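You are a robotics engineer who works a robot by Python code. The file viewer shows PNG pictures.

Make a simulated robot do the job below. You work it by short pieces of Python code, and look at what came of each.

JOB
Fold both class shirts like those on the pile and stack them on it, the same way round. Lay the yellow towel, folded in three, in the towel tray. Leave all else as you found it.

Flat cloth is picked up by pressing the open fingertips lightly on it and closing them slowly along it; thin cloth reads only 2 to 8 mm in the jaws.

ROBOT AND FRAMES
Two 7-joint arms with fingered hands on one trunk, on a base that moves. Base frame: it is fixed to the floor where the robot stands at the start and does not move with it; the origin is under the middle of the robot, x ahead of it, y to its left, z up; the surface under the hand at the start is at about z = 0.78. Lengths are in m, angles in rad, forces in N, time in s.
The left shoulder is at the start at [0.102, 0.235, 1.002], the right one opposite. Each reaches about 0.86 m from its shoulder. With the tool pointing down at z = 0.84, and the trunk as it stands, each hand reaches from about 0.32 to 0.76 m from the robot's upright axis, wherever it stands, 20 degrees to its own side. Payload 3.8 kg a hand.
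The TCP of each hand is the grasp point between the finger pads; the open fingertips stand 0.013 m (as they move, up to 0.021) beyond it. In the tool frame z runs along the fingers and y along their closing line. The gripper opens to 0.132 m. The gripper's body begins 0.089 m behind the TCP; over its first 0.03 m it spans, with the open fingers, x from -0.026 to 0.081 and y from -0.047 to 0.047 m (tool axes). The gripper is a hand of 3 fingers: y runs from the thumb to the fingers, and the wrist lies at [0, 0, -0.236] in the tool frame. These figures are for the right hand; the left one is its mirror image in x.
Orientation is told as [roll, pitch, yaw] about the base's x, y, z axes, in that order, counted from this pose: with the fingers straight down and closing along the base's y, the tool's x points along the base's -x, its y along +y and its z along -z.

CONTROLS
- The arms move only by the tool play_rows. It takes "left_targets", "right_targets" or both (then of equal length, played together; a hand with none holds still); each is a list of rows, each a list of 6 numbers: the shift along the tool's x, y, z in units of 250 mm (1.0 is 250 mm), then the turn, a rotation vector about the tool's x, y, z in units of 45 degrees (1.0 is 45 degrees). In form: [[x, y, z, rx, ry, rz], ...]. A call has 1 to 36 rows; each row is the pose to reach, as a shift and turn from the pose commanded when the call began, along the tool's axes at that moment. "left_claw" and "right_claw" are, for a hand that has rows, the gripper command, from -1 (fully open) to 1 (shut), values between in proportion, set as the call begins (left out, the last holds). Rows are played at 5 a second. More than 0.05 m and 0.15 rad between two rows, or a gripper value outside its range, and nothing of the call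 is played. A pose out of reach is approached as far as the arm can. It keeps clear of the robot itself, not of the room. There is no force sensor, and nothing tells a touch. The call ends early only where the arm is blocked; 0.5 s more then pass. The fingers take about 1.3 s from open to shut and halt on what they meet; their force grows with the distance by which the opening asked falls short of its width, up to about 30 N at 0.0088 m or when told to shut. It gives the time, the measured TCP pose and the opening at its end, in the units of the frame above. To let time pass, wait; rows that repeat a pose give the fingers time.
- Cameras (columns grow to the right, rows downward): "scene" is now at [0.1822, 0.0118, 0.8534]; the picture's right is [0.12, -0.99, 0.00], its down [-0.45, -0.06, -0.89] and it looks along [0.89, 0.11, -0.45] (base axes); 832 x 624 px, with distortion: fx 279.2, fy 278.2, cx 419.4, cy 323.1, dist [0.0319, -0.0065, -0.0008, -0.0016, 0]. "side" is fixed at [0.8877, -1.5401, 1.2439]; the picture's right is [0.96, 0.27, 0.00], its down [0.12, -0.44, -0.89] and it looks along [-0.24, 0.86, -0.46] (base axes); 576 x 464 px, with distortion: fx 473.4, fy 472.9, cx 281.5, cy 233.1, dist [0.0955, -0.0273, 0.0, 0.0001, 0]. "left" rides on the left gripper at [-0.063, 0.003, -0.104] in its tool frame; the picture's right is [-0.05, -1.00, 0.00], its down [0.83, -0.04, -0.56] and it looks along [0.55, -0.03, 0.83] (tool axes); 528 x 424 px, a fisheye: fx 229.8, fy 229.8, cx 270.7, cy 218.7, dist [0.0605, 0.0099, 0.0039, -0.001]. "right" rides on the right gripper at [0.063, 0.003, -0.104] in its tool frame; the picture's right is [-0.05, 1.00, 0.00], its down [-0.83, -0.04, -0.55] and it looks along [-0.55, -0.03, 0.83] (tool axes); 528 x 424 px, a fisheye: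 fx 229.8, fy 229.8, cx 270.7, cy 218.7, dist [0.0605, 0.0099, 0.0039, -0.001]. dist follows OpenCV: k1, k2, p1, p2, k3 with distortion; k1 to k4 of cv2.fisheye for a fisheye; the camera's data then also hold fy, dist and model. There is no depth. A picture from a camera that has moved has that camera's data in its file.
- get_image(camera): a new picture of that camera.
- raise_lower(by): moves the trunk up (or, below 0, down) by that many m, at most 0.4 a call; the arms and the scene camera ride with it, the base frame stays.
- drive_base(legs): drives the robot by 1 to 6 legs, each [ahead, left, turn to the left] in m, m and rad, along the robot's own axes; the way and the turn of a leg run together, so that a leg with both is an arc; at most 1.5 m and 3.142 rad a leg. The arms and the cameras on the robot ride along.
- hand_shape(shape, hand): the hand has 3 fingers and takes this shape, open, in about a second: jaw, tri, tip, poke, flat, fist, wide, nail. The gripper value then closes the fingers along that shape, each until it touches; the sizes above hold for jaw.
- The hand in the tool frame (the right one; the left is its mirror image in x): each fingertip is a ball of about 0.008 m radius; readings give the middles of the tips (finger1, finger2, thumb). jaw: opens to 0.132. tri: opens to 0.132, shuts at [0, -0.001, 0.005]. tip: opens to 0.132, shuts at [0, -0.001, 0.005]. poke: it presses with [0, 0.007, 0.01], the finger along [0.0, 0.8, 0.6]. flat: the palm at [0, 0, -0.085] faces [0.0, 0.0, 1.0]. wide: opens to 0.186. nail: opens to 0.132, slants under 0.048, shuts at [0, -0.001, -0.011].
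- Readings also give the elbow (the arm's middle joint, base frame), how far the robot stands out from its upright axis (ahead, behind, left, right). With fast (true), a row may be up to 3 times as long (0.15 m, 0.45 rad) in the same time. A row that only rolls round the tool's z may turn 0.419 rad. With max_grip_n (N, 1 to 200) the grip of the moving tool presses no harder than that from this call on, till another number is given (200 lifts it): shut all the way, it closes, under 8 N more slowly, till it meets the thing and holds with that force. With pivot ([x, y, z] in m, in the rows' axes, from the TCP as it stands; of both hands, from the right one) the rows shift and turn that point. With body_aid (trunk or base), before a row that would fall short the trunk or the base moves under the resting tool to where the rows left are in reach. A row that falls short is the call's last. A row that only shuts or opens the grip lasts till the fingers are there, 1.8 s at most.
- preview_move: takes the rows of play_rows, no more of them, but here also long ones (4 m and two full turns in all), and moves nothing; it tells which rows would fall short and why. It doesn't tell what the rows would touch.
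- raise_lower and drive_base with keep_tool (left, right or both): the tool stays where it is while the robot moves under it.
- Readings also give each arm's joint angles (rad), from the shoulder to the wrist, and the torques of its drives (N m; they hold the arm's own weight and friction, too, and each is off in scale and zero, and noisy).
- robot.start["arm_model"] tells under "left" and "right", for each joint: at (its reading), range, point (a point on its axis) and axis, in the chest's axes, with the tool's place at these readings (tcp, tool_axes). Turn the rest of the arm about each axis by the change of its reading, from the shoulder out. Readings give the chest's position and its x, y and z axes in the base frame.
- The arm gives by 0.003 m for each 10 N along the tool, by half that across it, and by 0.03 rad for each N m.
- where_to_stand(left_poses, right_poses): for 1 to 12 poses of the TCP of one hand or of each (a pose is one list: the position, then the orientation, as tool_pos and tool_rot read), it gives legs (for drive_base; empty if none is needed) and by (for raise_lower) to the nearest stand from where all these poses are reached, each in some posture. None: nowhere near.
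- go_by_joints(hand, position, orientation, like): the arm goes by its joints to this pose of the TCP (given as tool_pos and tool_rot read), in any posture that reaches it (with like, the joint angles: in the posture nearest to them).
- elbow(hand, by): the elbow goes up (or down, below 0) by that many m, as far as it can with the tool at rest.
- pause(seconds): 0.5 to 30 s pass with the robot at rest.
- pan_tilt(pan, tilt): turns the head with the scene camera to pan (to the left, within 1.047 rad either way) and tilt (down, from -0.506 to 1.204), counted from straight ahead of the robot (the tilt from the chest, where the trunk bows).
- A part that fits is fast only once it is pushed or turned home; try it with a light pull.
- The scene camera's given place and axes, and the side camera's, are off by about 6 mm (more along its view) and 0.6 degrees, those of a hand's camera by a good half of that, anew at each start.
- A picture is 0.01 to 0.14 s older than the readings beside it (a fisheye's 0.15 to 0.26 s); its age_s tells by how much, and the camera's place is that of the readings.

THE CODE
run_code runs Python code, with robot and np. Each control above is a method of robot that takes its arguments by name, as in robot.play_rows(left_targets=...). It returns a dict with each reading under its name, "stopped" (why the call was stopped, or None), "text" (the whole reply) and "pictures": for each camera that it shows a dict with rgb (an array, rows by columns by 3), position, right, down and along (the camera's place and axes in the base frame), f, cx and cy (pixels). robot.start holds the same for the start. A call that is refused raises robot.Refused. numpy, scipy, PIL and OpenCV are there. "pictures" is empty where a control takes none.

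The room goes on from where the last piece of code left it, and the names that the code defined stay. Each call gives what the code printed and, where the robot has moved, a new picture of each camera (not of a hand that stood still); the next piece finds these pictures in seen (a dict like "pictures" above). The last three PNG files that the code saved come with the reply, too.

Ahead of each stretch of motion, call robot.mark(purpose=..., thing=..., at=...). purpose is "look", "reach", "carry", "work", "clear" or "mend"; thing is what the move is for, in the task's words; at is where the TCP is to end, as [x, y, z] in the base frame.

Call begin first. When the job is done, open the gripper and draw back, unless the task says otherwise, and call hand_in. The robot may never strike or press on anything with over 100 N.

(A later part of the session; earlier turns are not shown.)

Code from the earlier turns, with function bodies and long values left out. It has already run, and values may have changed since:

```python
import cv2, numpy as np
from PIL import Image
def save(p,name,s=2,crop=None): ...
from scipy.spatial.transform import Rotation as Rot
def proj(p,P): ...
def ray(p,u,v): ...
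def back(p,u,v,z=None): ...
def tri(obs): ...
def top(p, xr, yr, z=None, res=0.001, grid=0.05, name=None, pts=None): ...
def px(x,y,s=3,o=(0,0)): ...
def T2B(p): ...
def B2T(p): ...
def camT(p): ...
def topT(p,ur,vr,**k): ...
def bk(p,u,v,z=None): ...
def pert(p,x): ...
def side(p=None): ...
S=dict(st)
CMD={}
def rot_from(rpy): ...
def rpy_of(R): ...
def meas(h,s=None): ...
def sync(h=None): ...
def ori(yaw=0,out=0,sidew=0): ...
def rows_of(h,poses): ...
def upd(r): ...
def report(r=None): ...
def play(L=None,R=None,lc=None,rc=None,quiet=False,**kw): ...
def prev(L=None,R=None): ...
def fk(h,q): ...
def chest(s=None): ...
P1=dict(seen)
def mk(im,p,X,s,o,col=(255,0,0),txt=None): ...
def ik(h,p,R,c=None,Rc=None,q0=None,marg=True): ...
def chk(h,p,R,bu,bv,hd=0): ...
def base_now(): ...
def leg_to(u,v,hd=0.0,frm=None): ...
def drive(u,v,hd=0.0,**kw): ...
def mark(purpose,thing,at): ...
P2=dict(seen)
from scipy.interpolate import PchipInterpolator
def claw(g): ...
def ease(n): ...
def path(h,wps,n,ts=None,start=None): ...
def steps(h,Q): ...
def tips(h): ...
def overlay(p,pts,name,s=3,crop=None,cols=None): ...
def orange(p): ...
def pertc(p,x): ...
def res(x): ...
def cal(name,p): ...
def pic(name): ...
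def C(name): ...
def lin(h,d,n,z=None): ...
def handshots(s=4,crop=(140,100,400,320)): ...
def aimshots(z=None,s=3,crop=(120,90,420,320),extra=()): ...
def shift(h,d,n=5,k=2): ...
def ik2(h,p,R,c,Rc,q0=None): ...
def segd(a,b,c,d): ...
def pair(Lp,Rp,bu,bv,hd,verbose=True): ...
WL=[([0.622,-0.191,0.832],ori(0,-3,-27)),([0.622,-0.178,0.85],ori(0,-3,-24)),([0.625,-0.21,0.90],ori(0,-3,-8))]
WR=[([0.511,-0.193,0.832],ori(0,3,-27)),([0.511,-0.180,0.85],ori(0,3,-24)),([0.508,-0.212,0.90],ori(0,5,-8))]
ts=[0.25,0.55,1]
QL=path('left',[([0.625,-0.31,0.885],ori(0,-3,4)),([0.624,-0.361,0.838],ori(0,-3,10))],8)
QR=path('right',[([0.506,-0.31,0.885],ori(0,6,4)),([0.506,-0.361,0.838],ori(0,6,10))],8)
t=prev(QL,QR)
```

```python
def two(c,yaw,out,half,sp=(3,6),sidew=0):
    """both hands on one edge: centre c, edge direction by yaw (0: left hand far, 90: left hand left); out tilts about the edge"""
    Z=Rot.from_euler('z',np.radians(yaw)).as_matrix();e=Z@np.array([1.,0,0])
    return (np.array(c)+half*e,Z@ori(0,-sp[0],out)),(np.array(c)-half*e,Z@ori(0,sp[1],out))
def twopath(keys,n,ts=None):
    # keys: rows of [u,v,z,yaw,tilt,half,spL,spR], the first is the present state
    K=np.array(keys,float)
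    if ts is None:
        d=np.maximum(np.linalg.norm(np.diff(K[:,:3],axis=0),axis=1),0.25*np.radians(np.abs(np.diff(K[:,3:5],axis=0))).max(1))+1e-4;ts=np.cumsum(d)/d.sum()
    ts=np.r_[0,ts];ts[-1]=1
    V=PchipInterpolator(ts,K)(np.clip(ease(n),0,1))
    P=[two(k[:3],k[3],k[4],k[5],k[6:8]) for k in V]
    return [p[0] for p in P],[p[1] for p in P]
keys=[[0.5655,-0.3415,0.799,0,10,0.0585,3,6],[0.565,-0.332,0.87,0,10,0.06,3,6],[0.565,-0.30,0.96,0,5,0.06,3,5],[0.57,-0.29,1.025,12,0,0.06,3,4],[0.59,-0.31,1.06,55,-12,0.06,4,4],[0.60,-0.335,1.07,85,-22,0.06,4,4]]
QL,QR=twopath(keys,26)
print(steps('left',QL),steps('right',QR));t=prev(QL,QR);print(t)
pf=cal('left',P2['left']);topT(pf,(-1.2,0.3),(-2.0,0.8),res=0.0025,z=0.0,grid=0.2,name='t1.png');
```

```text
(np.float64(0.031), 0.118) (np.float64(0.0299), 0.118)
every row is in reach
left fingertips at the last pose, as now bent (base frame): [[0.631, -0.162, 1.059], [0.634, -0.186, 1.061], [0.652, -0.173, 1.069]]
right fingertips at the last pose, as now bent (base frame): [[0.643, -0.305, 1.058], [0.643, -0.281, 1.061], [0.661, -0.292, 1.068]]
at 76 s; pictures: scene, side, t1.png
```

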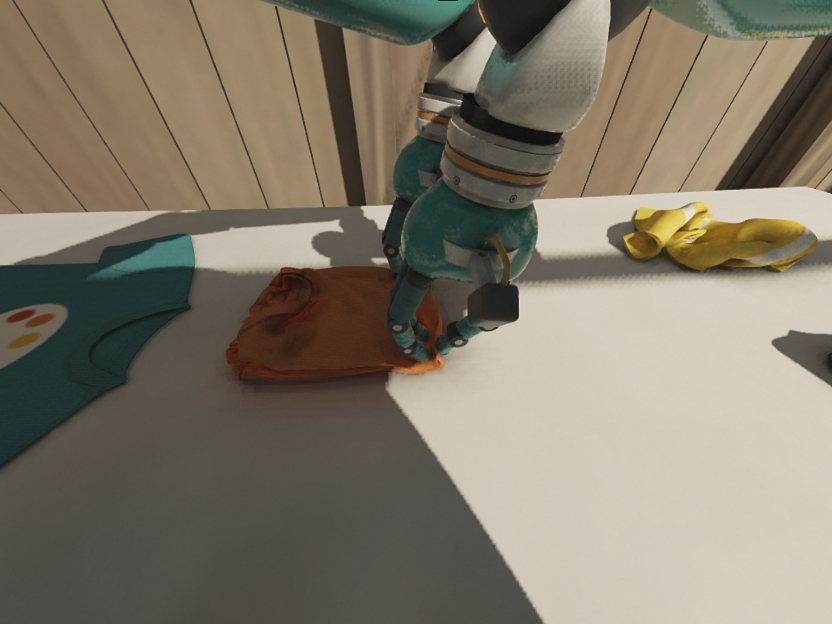

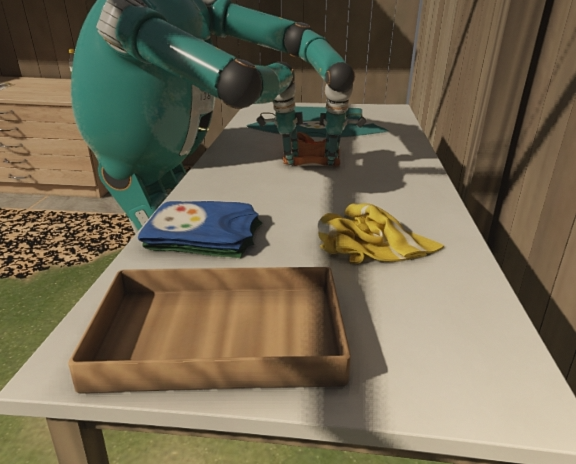

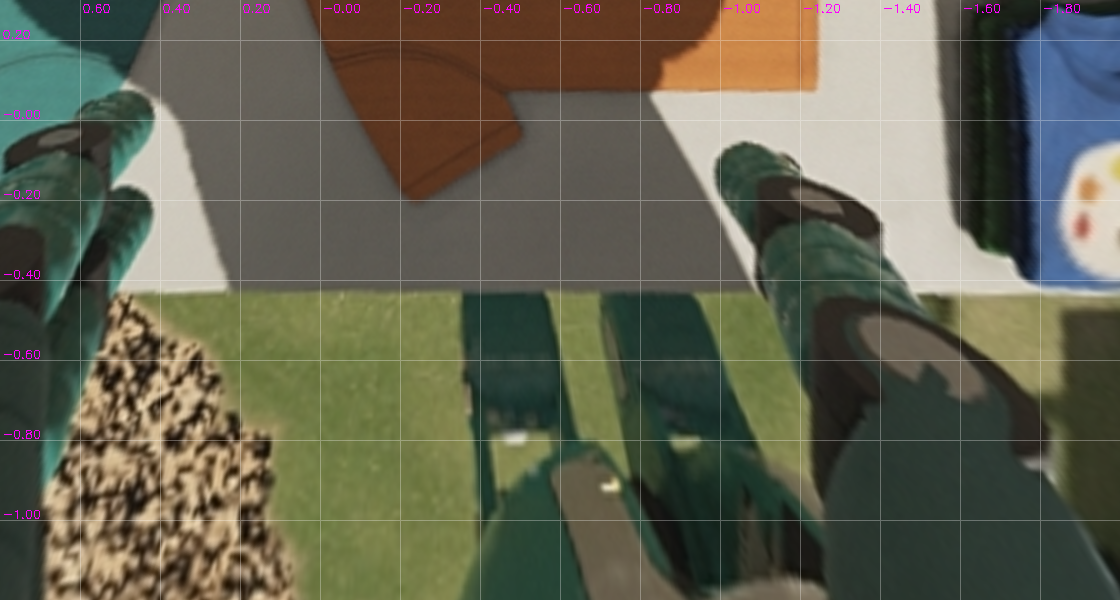

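```python
mark('carry','orange class shirt',QL[-1][0])
r=play(QL,QR,1,1,max_grip_n=20)
print(S['left_fingertips'],S['right_fingertips'])
save(pic('side'),'a.png',5,(220,0,420,200))
```

```text
left uvz [ 0.6051 -0.2741  1.0688] err mm [-0.1  1.1 -1.2] angerr 0.006 gap 0.0011 q [ 1.86  0.93 -1.08  1.98 -1.68  1.63  1.44]
right uvz [ 0.5947 -0.3925  1.0705] err mm [-0.   2.3  0.5] angerr 0.003 gap 0.0001 q [ 1.91  0.92 -1.13  1.97  1.48 -1.6  -1.68]
t 82.5 stopped None
[[-0.012, 0.0077, 0.0042], [0.0115, 0.0083, 0.0042], [0.0003, -0.0088, 0.0046]] [[0.0126, 0.0068, 0.0038], [-0.0119, 0.0055, 0.0062], [0.0, -0.0082, 0.0038]]
at 83 s; pictures: scene, right, left, side, a.png
```

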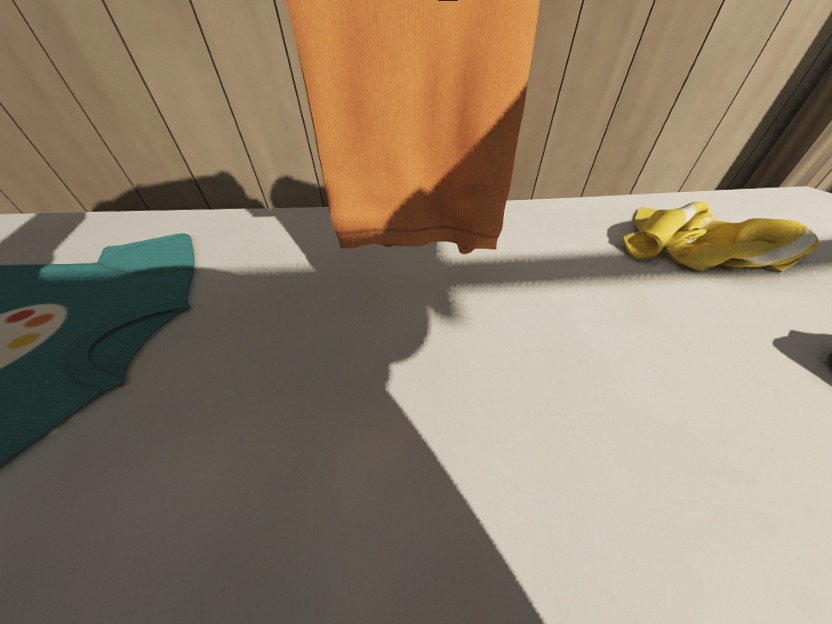

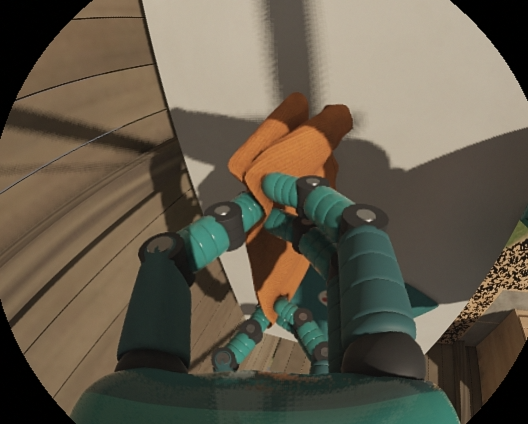

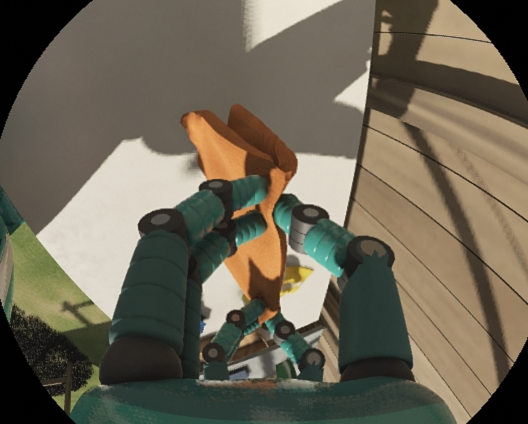

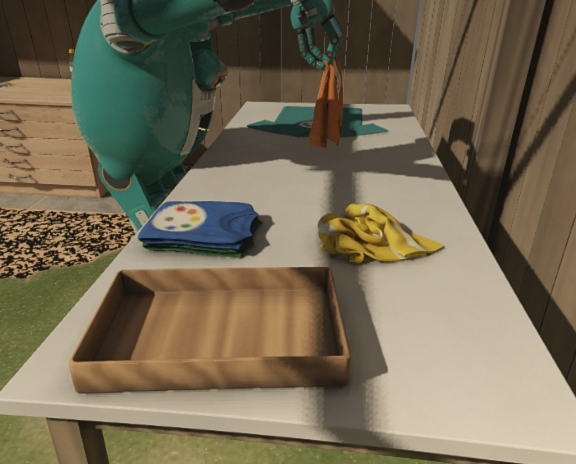

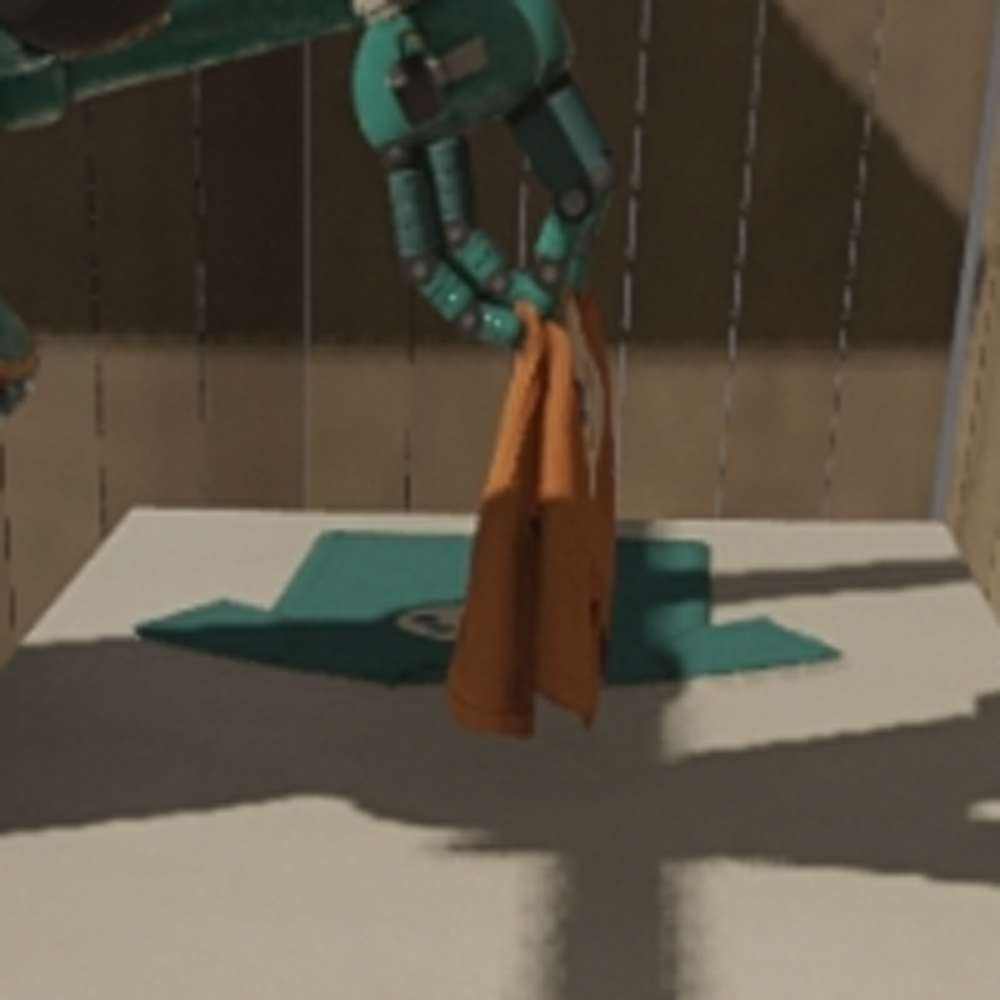

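```python
def triT(obs):
    X,e=tri(obs);return B2T(X).round(4),np.round(e,1).tolist()
sd=C('side');sc=C('scene')
print('hem right corner',triT([(sc,496,248),(sd,*px(450,718,5,(220,0)))]),'hem left',triT([(sc,341,247),(sd,*px(530,736,5,(220,0)))]))
print('neck',triT([(sc,465,253),(sd,*px(588,728,5,(220,0)))]))
save(P2['right'],'a.png',6,(80,0,260,180));save(P1['side'],'b.png',8,(130,190,280,265))
topT(cal('right',P2['right']),(0.22,0.54),(-0.96,-0.68),res=0.0004,z=0.812,grid=0.02,name='t1.png');
```

```text
hem right corner (array([ 0.5635, -0.4089,  0.8669]), [[0.0, 0.1], [0.0, -0.1]]) hem left (array([ 0.6122, -0.2541,  0.8297]), [[6.9, 16.5], [2.9, -6.0]])
neck (array([ 0.6301, -0.3903,  0.8441]), [[-3.4, -13.0], [-3.3, 4.9]])
at 83 s; pictures: a.png, b.png, t1.png
```

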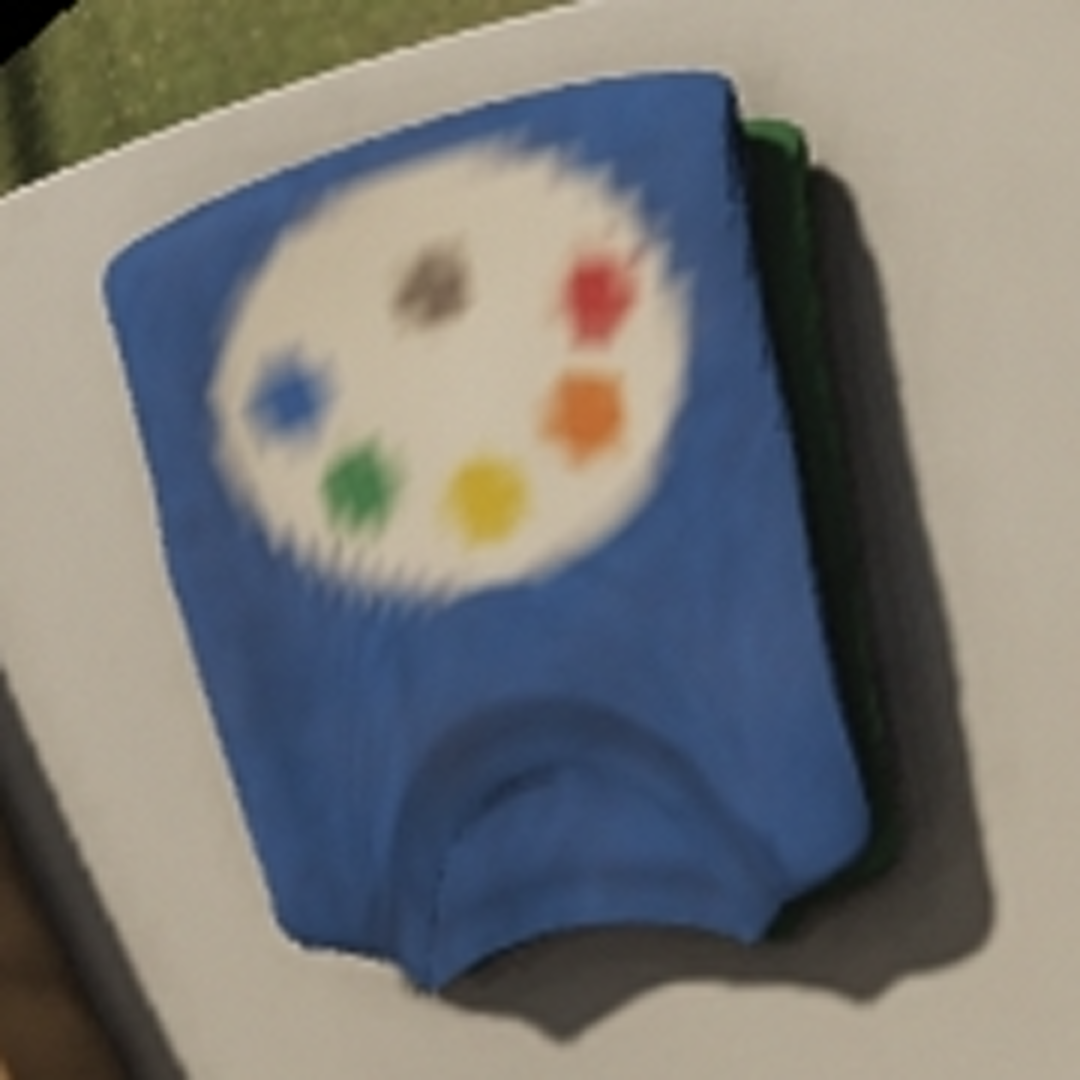

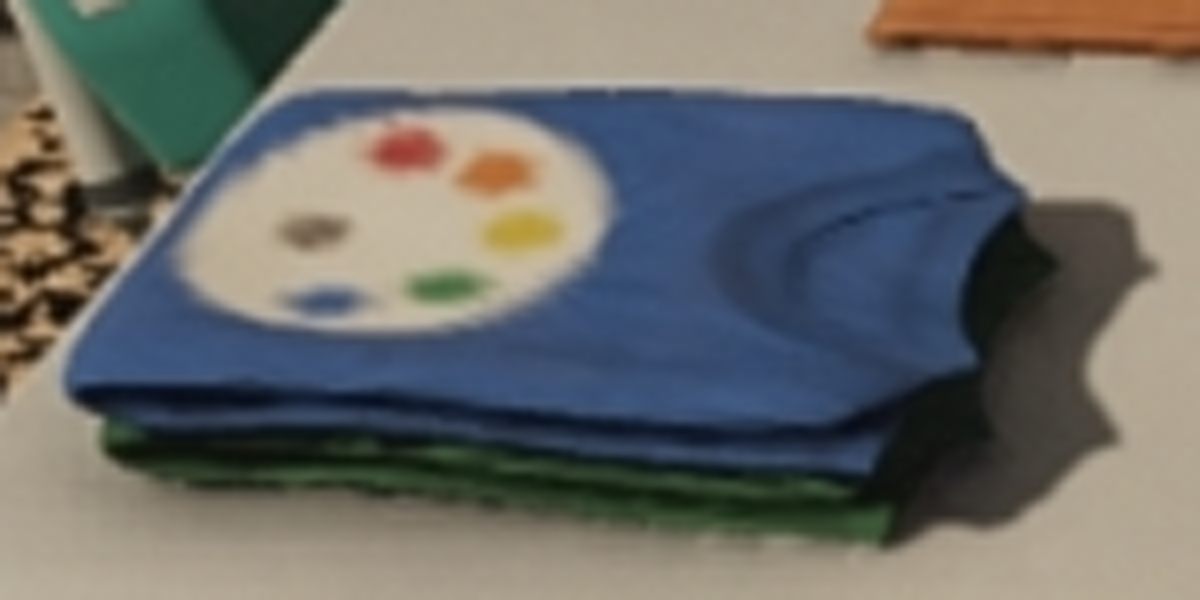

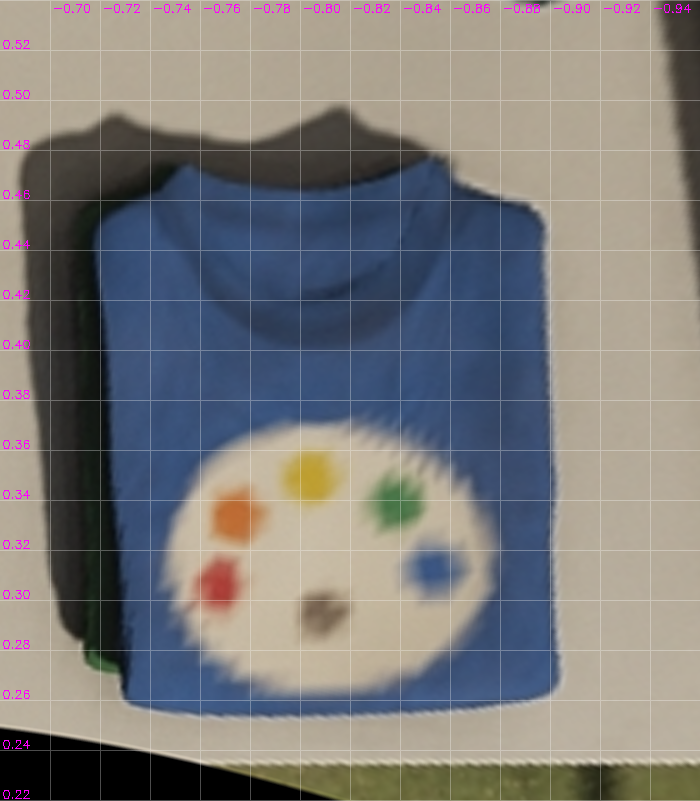

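```python
pr=cal('right',P2['right']);ps=cal('side',P1['side'])
for n,a,b in(('red',(598,298),(405,150)),('yellow',(487,498),(524,231)),('blue',(290,400),(325,301)),('grey',(432,287),(313,231)),('nL',(757,941),(1027,195)),('nR',(432,993),(978,368))):
    print(n,triT([(pr,*px(*a,6,(80,0))),(ps,*px(*b,8,(130,190)))]))
mark('carry','orange class shirt',[0.29,-0.818,1.07])
drive(-0.18,-0.832,np.radians(2))
print(CMD['left'],CMD['right'])
```

```text
red (array([ 0.3074, -0.7647,  0.8185]), [[0.0, 0.1], [-0.1, -0.0]])
yellow (array([ 0.3496, -0.8022,  0.8149]), [[0.2, 0.5], [-0.4, -0.1]])
blue (array([ 0.3133, -0.8507,  0.8164]), [[0.1, 0.2], [-0.1, -0.0]])
grey (array([ 0.2954, -0.8077,  0.8142]), [[0.2, 0.4], [-0.3, -0.1]])
nL (array([ 0.4748, -0.7535,  0.8099]), [[0.0, 0.1], [-0.1, 0.0]])
nR (array([ 0.4786, -0.8543,  0.8101]), [[0.1, 0.2], [-0.2, 0.0]])
base [-0.1812 -0.8392  0.0316] stopped None
(array([ 0.29321098, -0.76396582,  1.0704    ]), array([[-0.00422976, -0.92764543,  0.37343818],
       [-0.99774737, -0.02108714, -0.06368289],
       [ 0.06694988, -0.37286632, -0.92546659]])) (array([ 0.29669865, -0.88439242,  1.0703    ]), array([[ 0.04964461, -0.92792122,  0.36945585],
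       [-0.99684318, -0.02308618,  0.07596508],
       [-0.06196029, -0.37206081, -0.92613804]]))
at 89 s; pictures: scene, right, left, side
```

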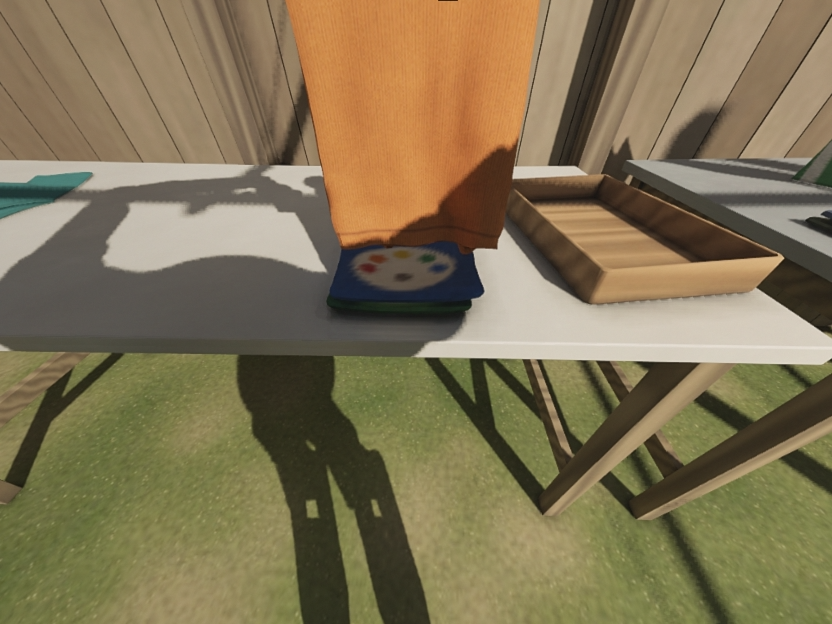

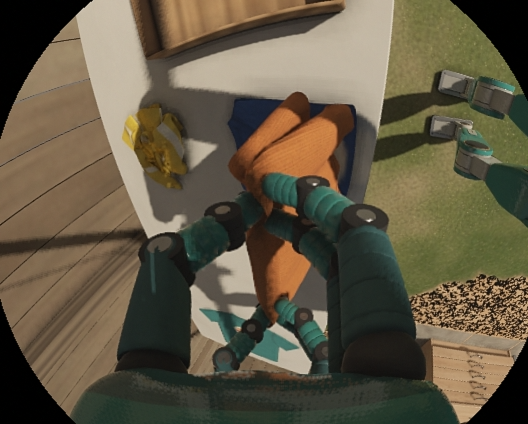

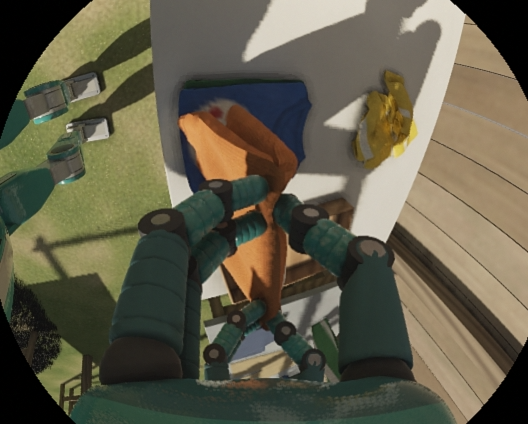

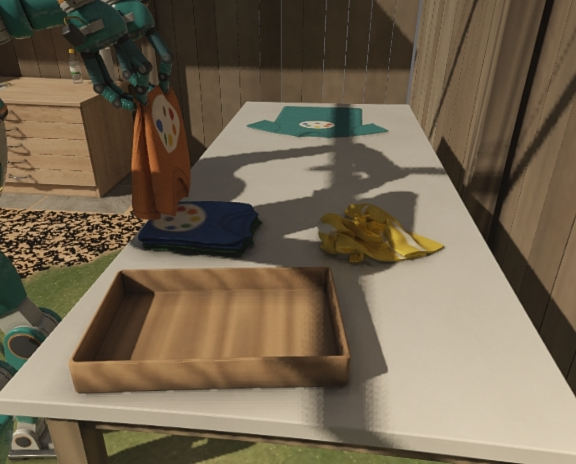

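```python
P5=dict(seen)
a=topT(C('left'),(0.2,0.56),(-0.98,-0.64),res=0.0006,z=0.812,grid=0.02)
b=topT(C('right'),(0.2,0.56),(-0.98,-0.64),res=0.0006,z=0.812,grid=0.02)
c=topT(C('scene'),(0.2,0.56),(-0.98,-0.64),res=0.0006,z=0.812,grid=0.02)
Image.fromarray(np.hstack([a,b,c])).save('t1.png')
save(seen['left'],'a.png',6,(180,270,380,390))
save(seen['side'],'b.png',6,(100,60,290,270))
```

```text
at 89 s; pictures: t1.png, a.png, b.png
```

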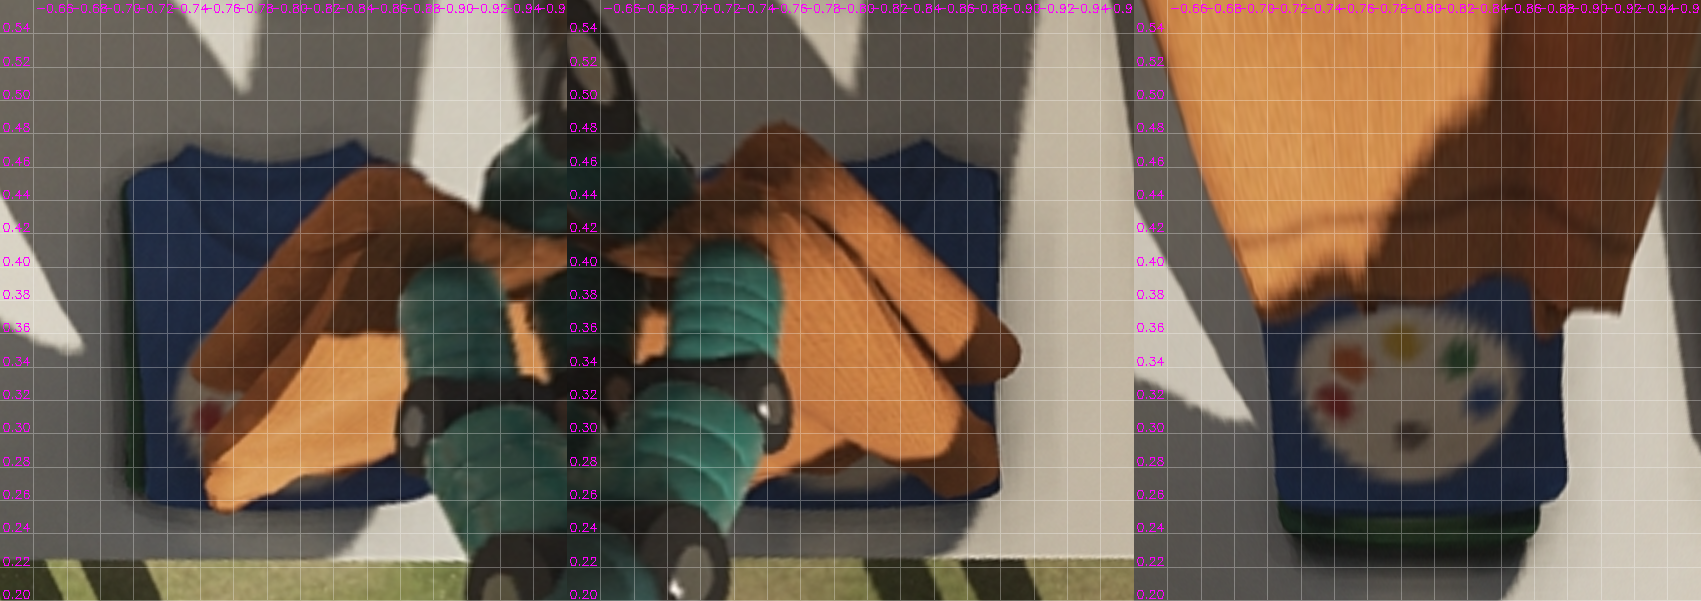

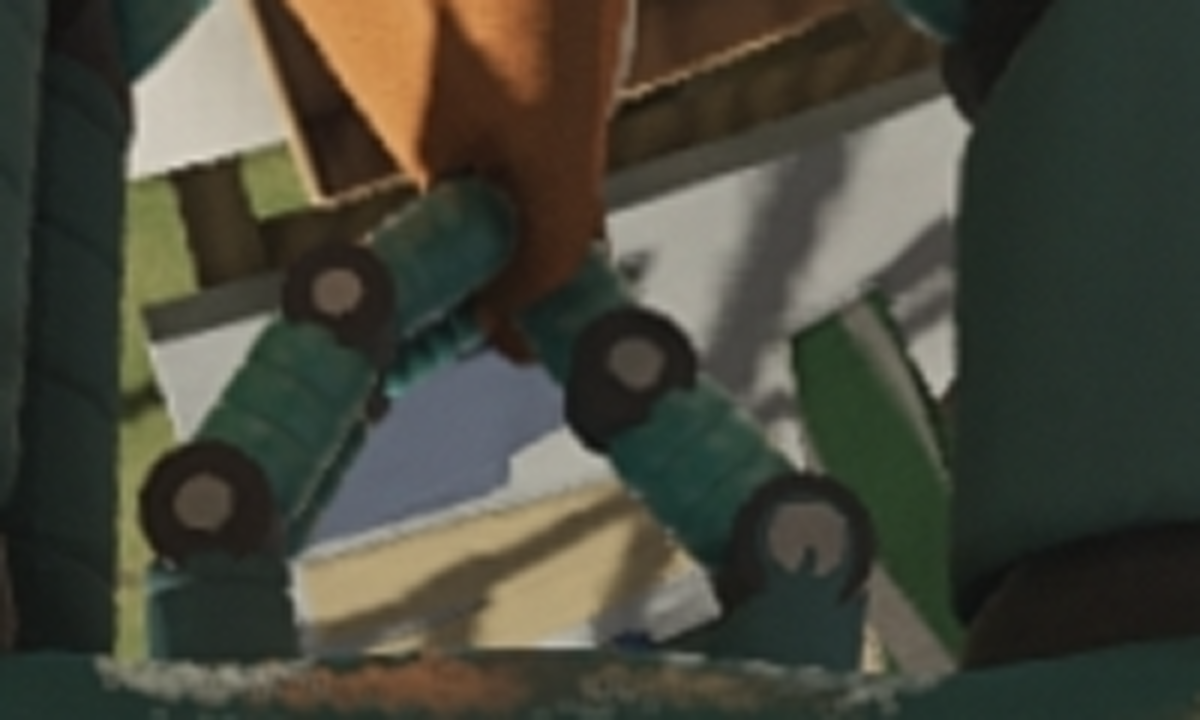

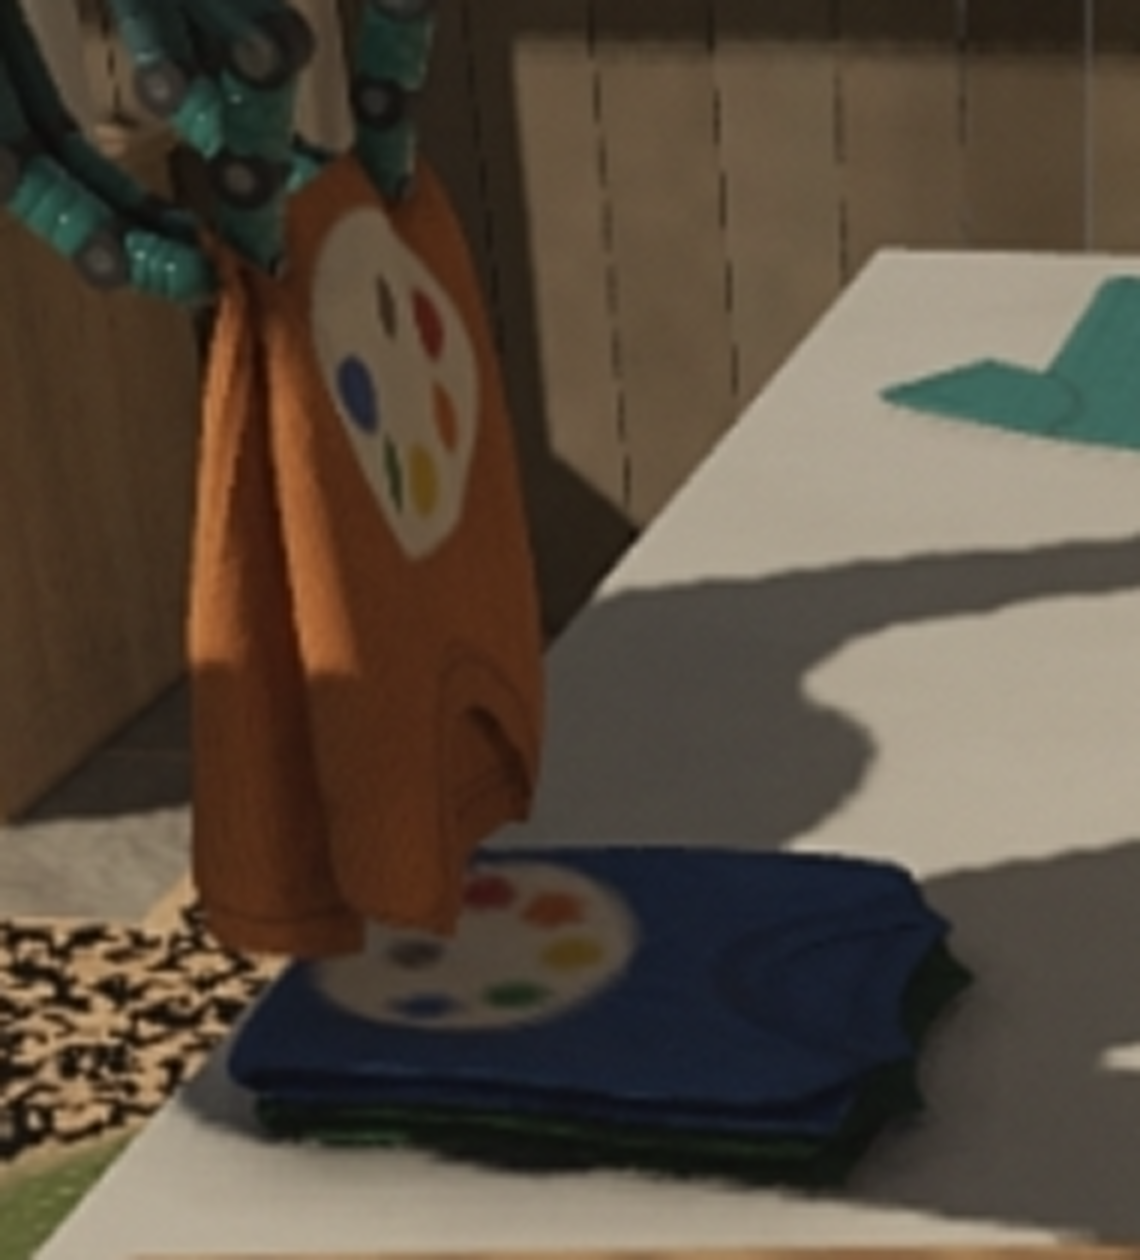

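```python
def vc(u): return -0.8145+(u-0.26)*0.037
c0=(CMD['left'][0]+CMD['right'][0])/2
k0=[*c0,91.7,-22,0.06,4,4]
keysA=[k0,[0.43,vc(0.43),1.066,92,-22,0.06,4,4],[0.503,vc(0.5),1.045,92.3,-20,0.06,4,4],[0.492,vc(0.49),1.017,92.3,-20,0.06,4,4],[0.455,vc(0.455),1.003,92.3,-22,0.06,4,4],[0.41,vc(0.41),0.988,92.3,-25,0.06,4,4]]
QL,QR=twopath(keysA,19,[0.27,0.52,0.66,0.82,1])
keysB=[keysA[-1],[0.345,vc(0.345),0.945,92.3,-32,0.06,4,4],[0.293,vc(0.29),0.885,92.3,-38,0.06,4,4],[0.268,vc(0.268),0.838,92.3,-42,0.06,4,4]]
QL2,QR2=twopath(keysB,12)
print(steps('left',QL));t=prev(QL+QL2,QR+QR2);print(t)
if t.startswith('every'):
    mark('carry','orange class shirt',QL2[-1][0])
    r=play(QL,QR)
    save(pic('side'),'b.png',6,(110,90,300,270))
```

```text
(np.float64(0.0261), 0.017)
every row is in reach
left fingertips at the last pose, as now bent (base frame): [[0.379, -0.691, 0.829], [0.383, -0.715, 0.829], [0.393, -0.7, 0.841]]
right fingertips at the last pose, as now bent (base frame): [[0.407, -0.83, 0.829], [0.403, -0.806, 0.831], [0.416, -0.816, 0.84]]
left uvz [ 0.4062 -0.7491  0.9878] err mm [-1.4 -0.1 -0.2] angerr 0.002 gap 0.0007 q [ 1.72  0.83 -1.18  1.65 -1.91  1.42  1.2 ]
right uvz [ 0.4134 -0.8683  0.9886] err mm [1.  0.6 0.6] angerr 0.002 gap 0.0001 q [ 1.77  0.77 -1.24  1.6   1.25 -1.39 -1.94]
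t 93.5 stopped None
at 94 s; pictures: scene, right, left, side, b.png
```

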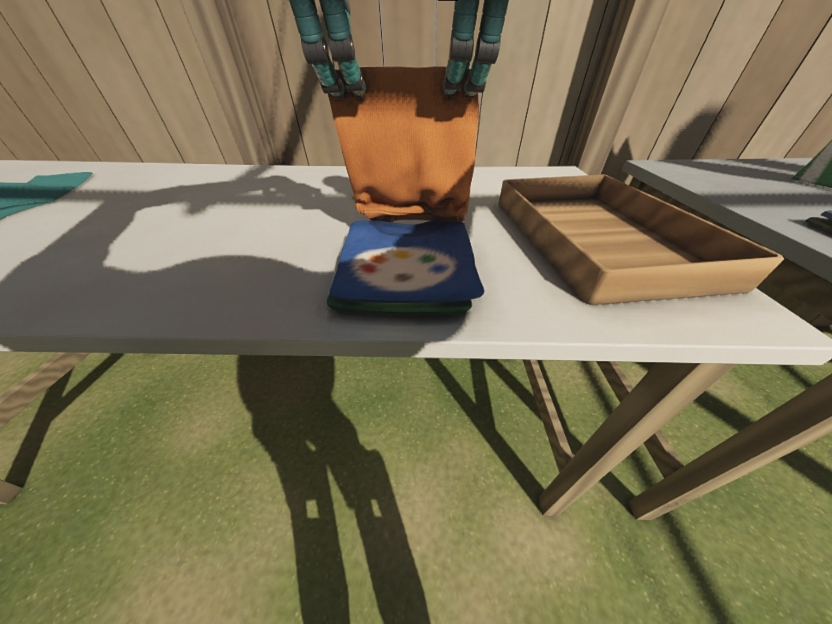

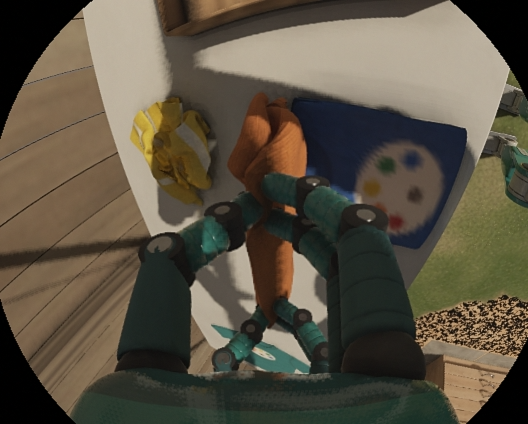

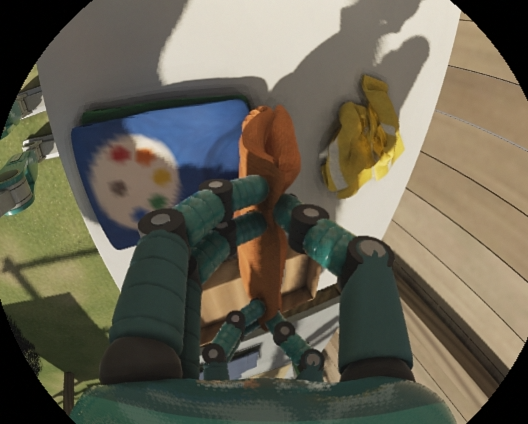

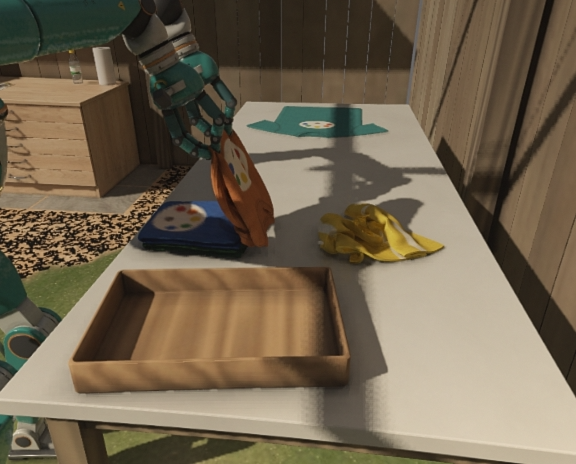

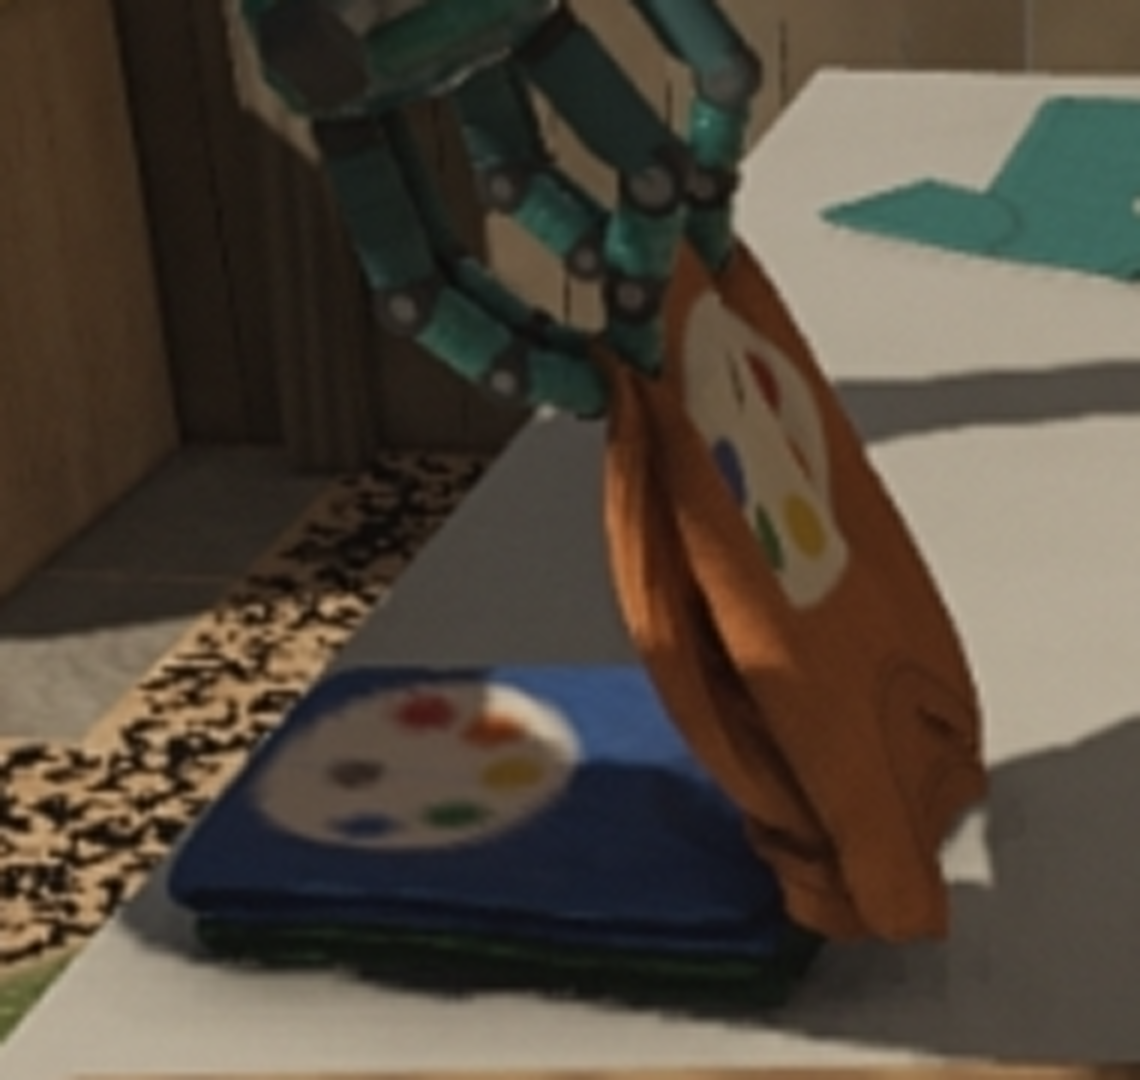

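```python
save(seen['scene'],'a.png',8,(335,170,490,250));save(seen['left'],'b.png',8,(210,85,330,190));save(seen['right'],'c.png',8,(210,75,340,180))
```

```text
at 94 s; pictures: a.png, b.png, c.png
```

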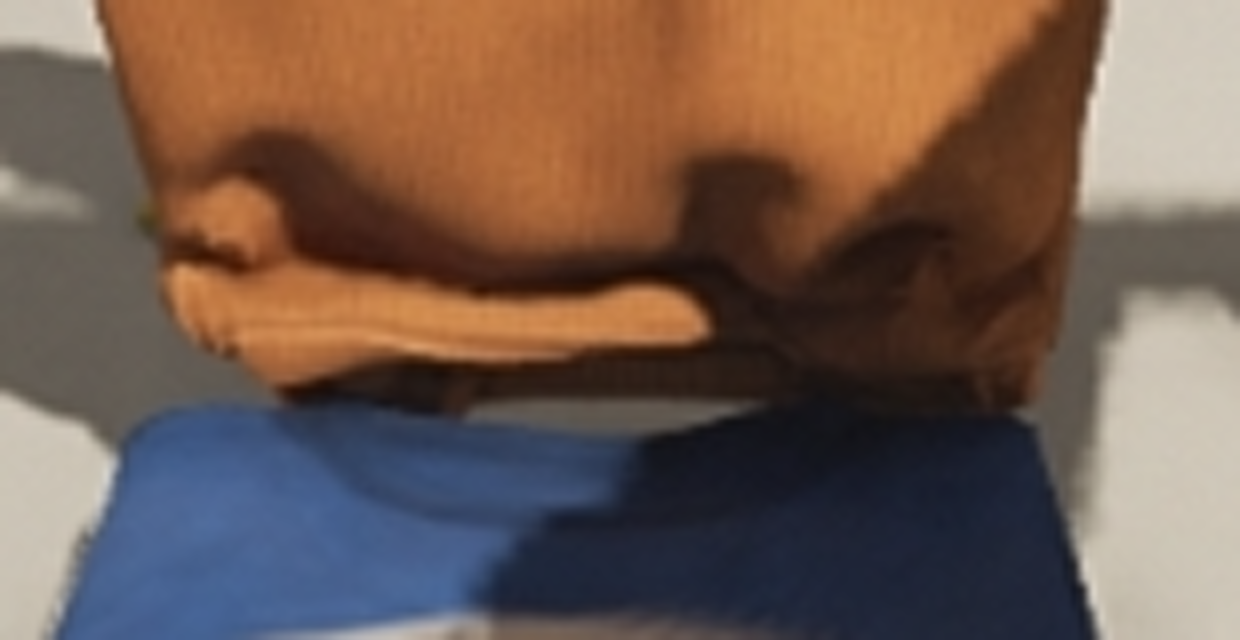

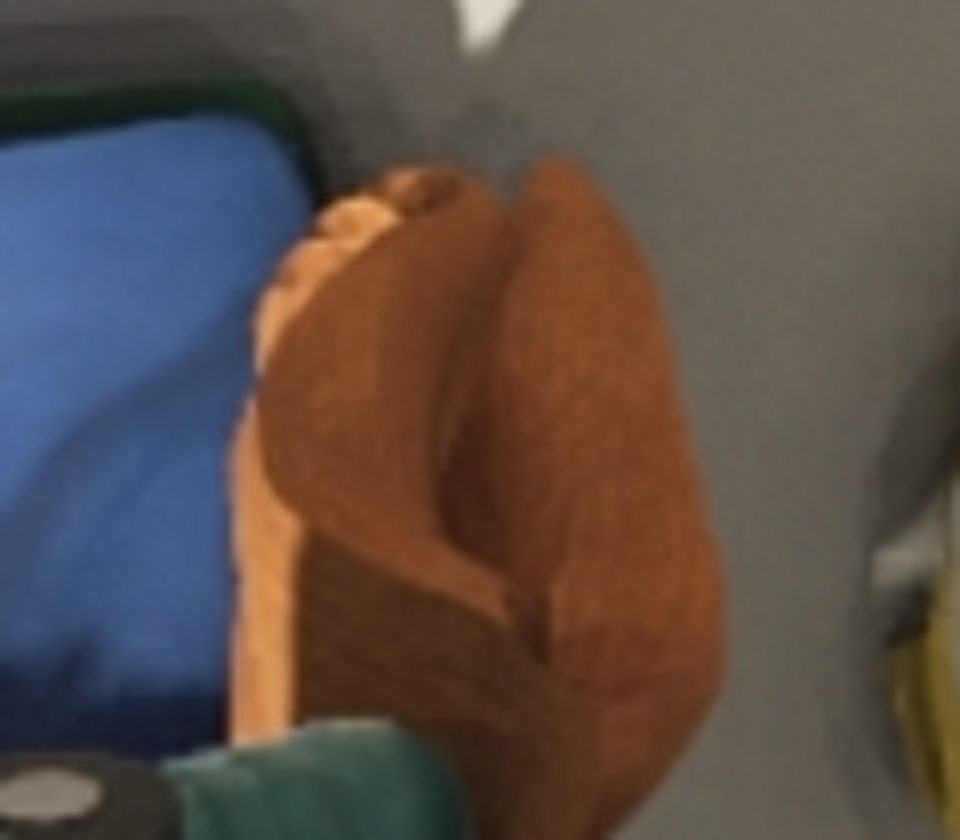

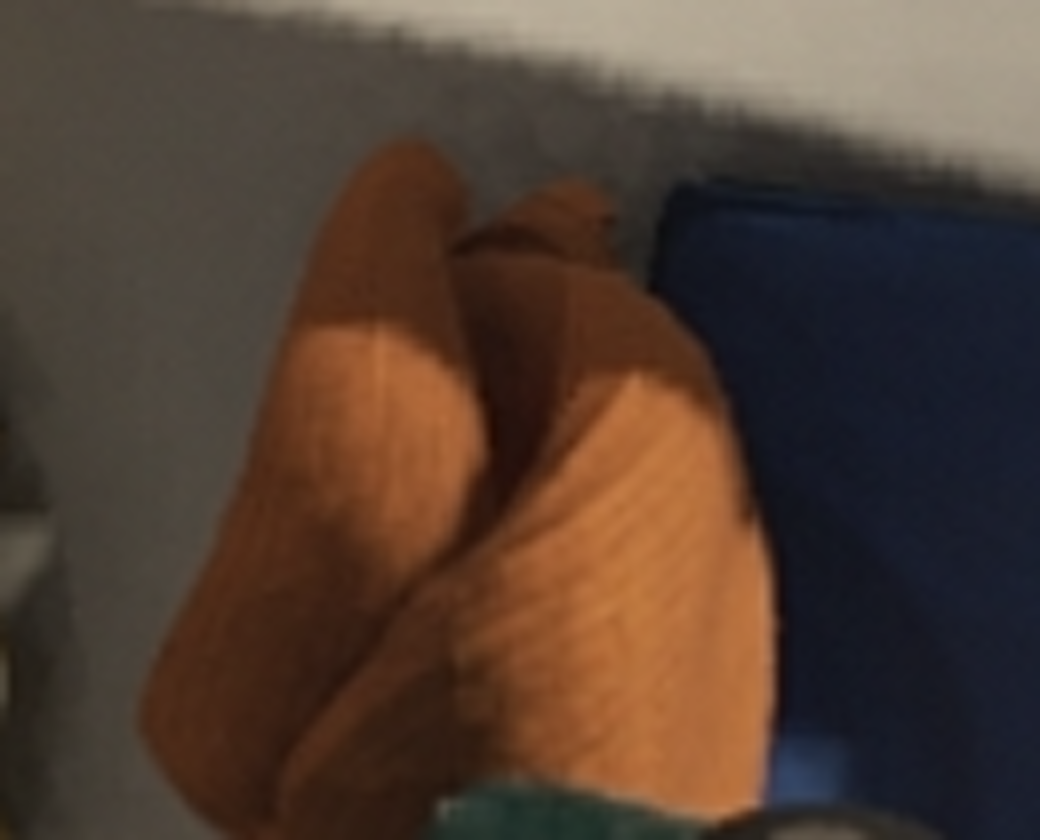

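```python
keysB=[keysA[-1],[0.362,vc(0.36),0.99,92.3,-28,0.06,4,4],[0.303,vc(0.30),0.94,92.3,-34,0.06,4,4],[0.272,vc(0.27),0.885,92.3,-39,0.06,4,4],[0.266,vc(0.266),0.843,92.3,-42,0.06,4,4]]
QL2,QR2=twopath(keysB,14)
t=prev(QL2,QR2);print(t)
if t.startswith('every'):
    r=play(QL2,QR2)
    save(pic('side'),'b.png',6,(90,140,300,280))
    a=topT(pic('left'),(0.2,0.56),(-0.98,-0.64),res=0.0005,z=0.825,grid=0.02)
    b=topT(pic('right'),(0.2,0.56),(-0.98,-0.64),res=0.0005,z=0.825,grid=0.02)
    Image.fromarray(np.hstack([a,b])).save('t1.png')
```

```text
every row is in reach
left fingertips at the last pose, as now bent (base frame): [[0.377, -0.691, 0.834], [0.381, -0.715, 0.834], [0.391, -0.701, 0.846]]
right fingertips at the last pose, as now bent (base frame): [[0.406, -0.83, 0.835], [0.401, -0.806, 0.836], [0.414, -0.816, 0.845]]
left uvz [ 0.263  -0.7553  0.8426] err mm [-0.6 -1.  -0.4] angerr 0.004 gap 0.0006 q [ 1.41  0.81 -1.5   2.27 -2.74  1.54  1.86]
right uvz [ 0.2689 -0.874   0.8444] err mm [0.5 0.2 1.4] angerr 0.005 gap 0.0001 q [ 1.48  0.74 -1.56  2.22  0.44 -1.53 -1.24]
t 97.0 stopped None
at 97 s; pictures: scene, right, left, side, b.png, t1.png
```

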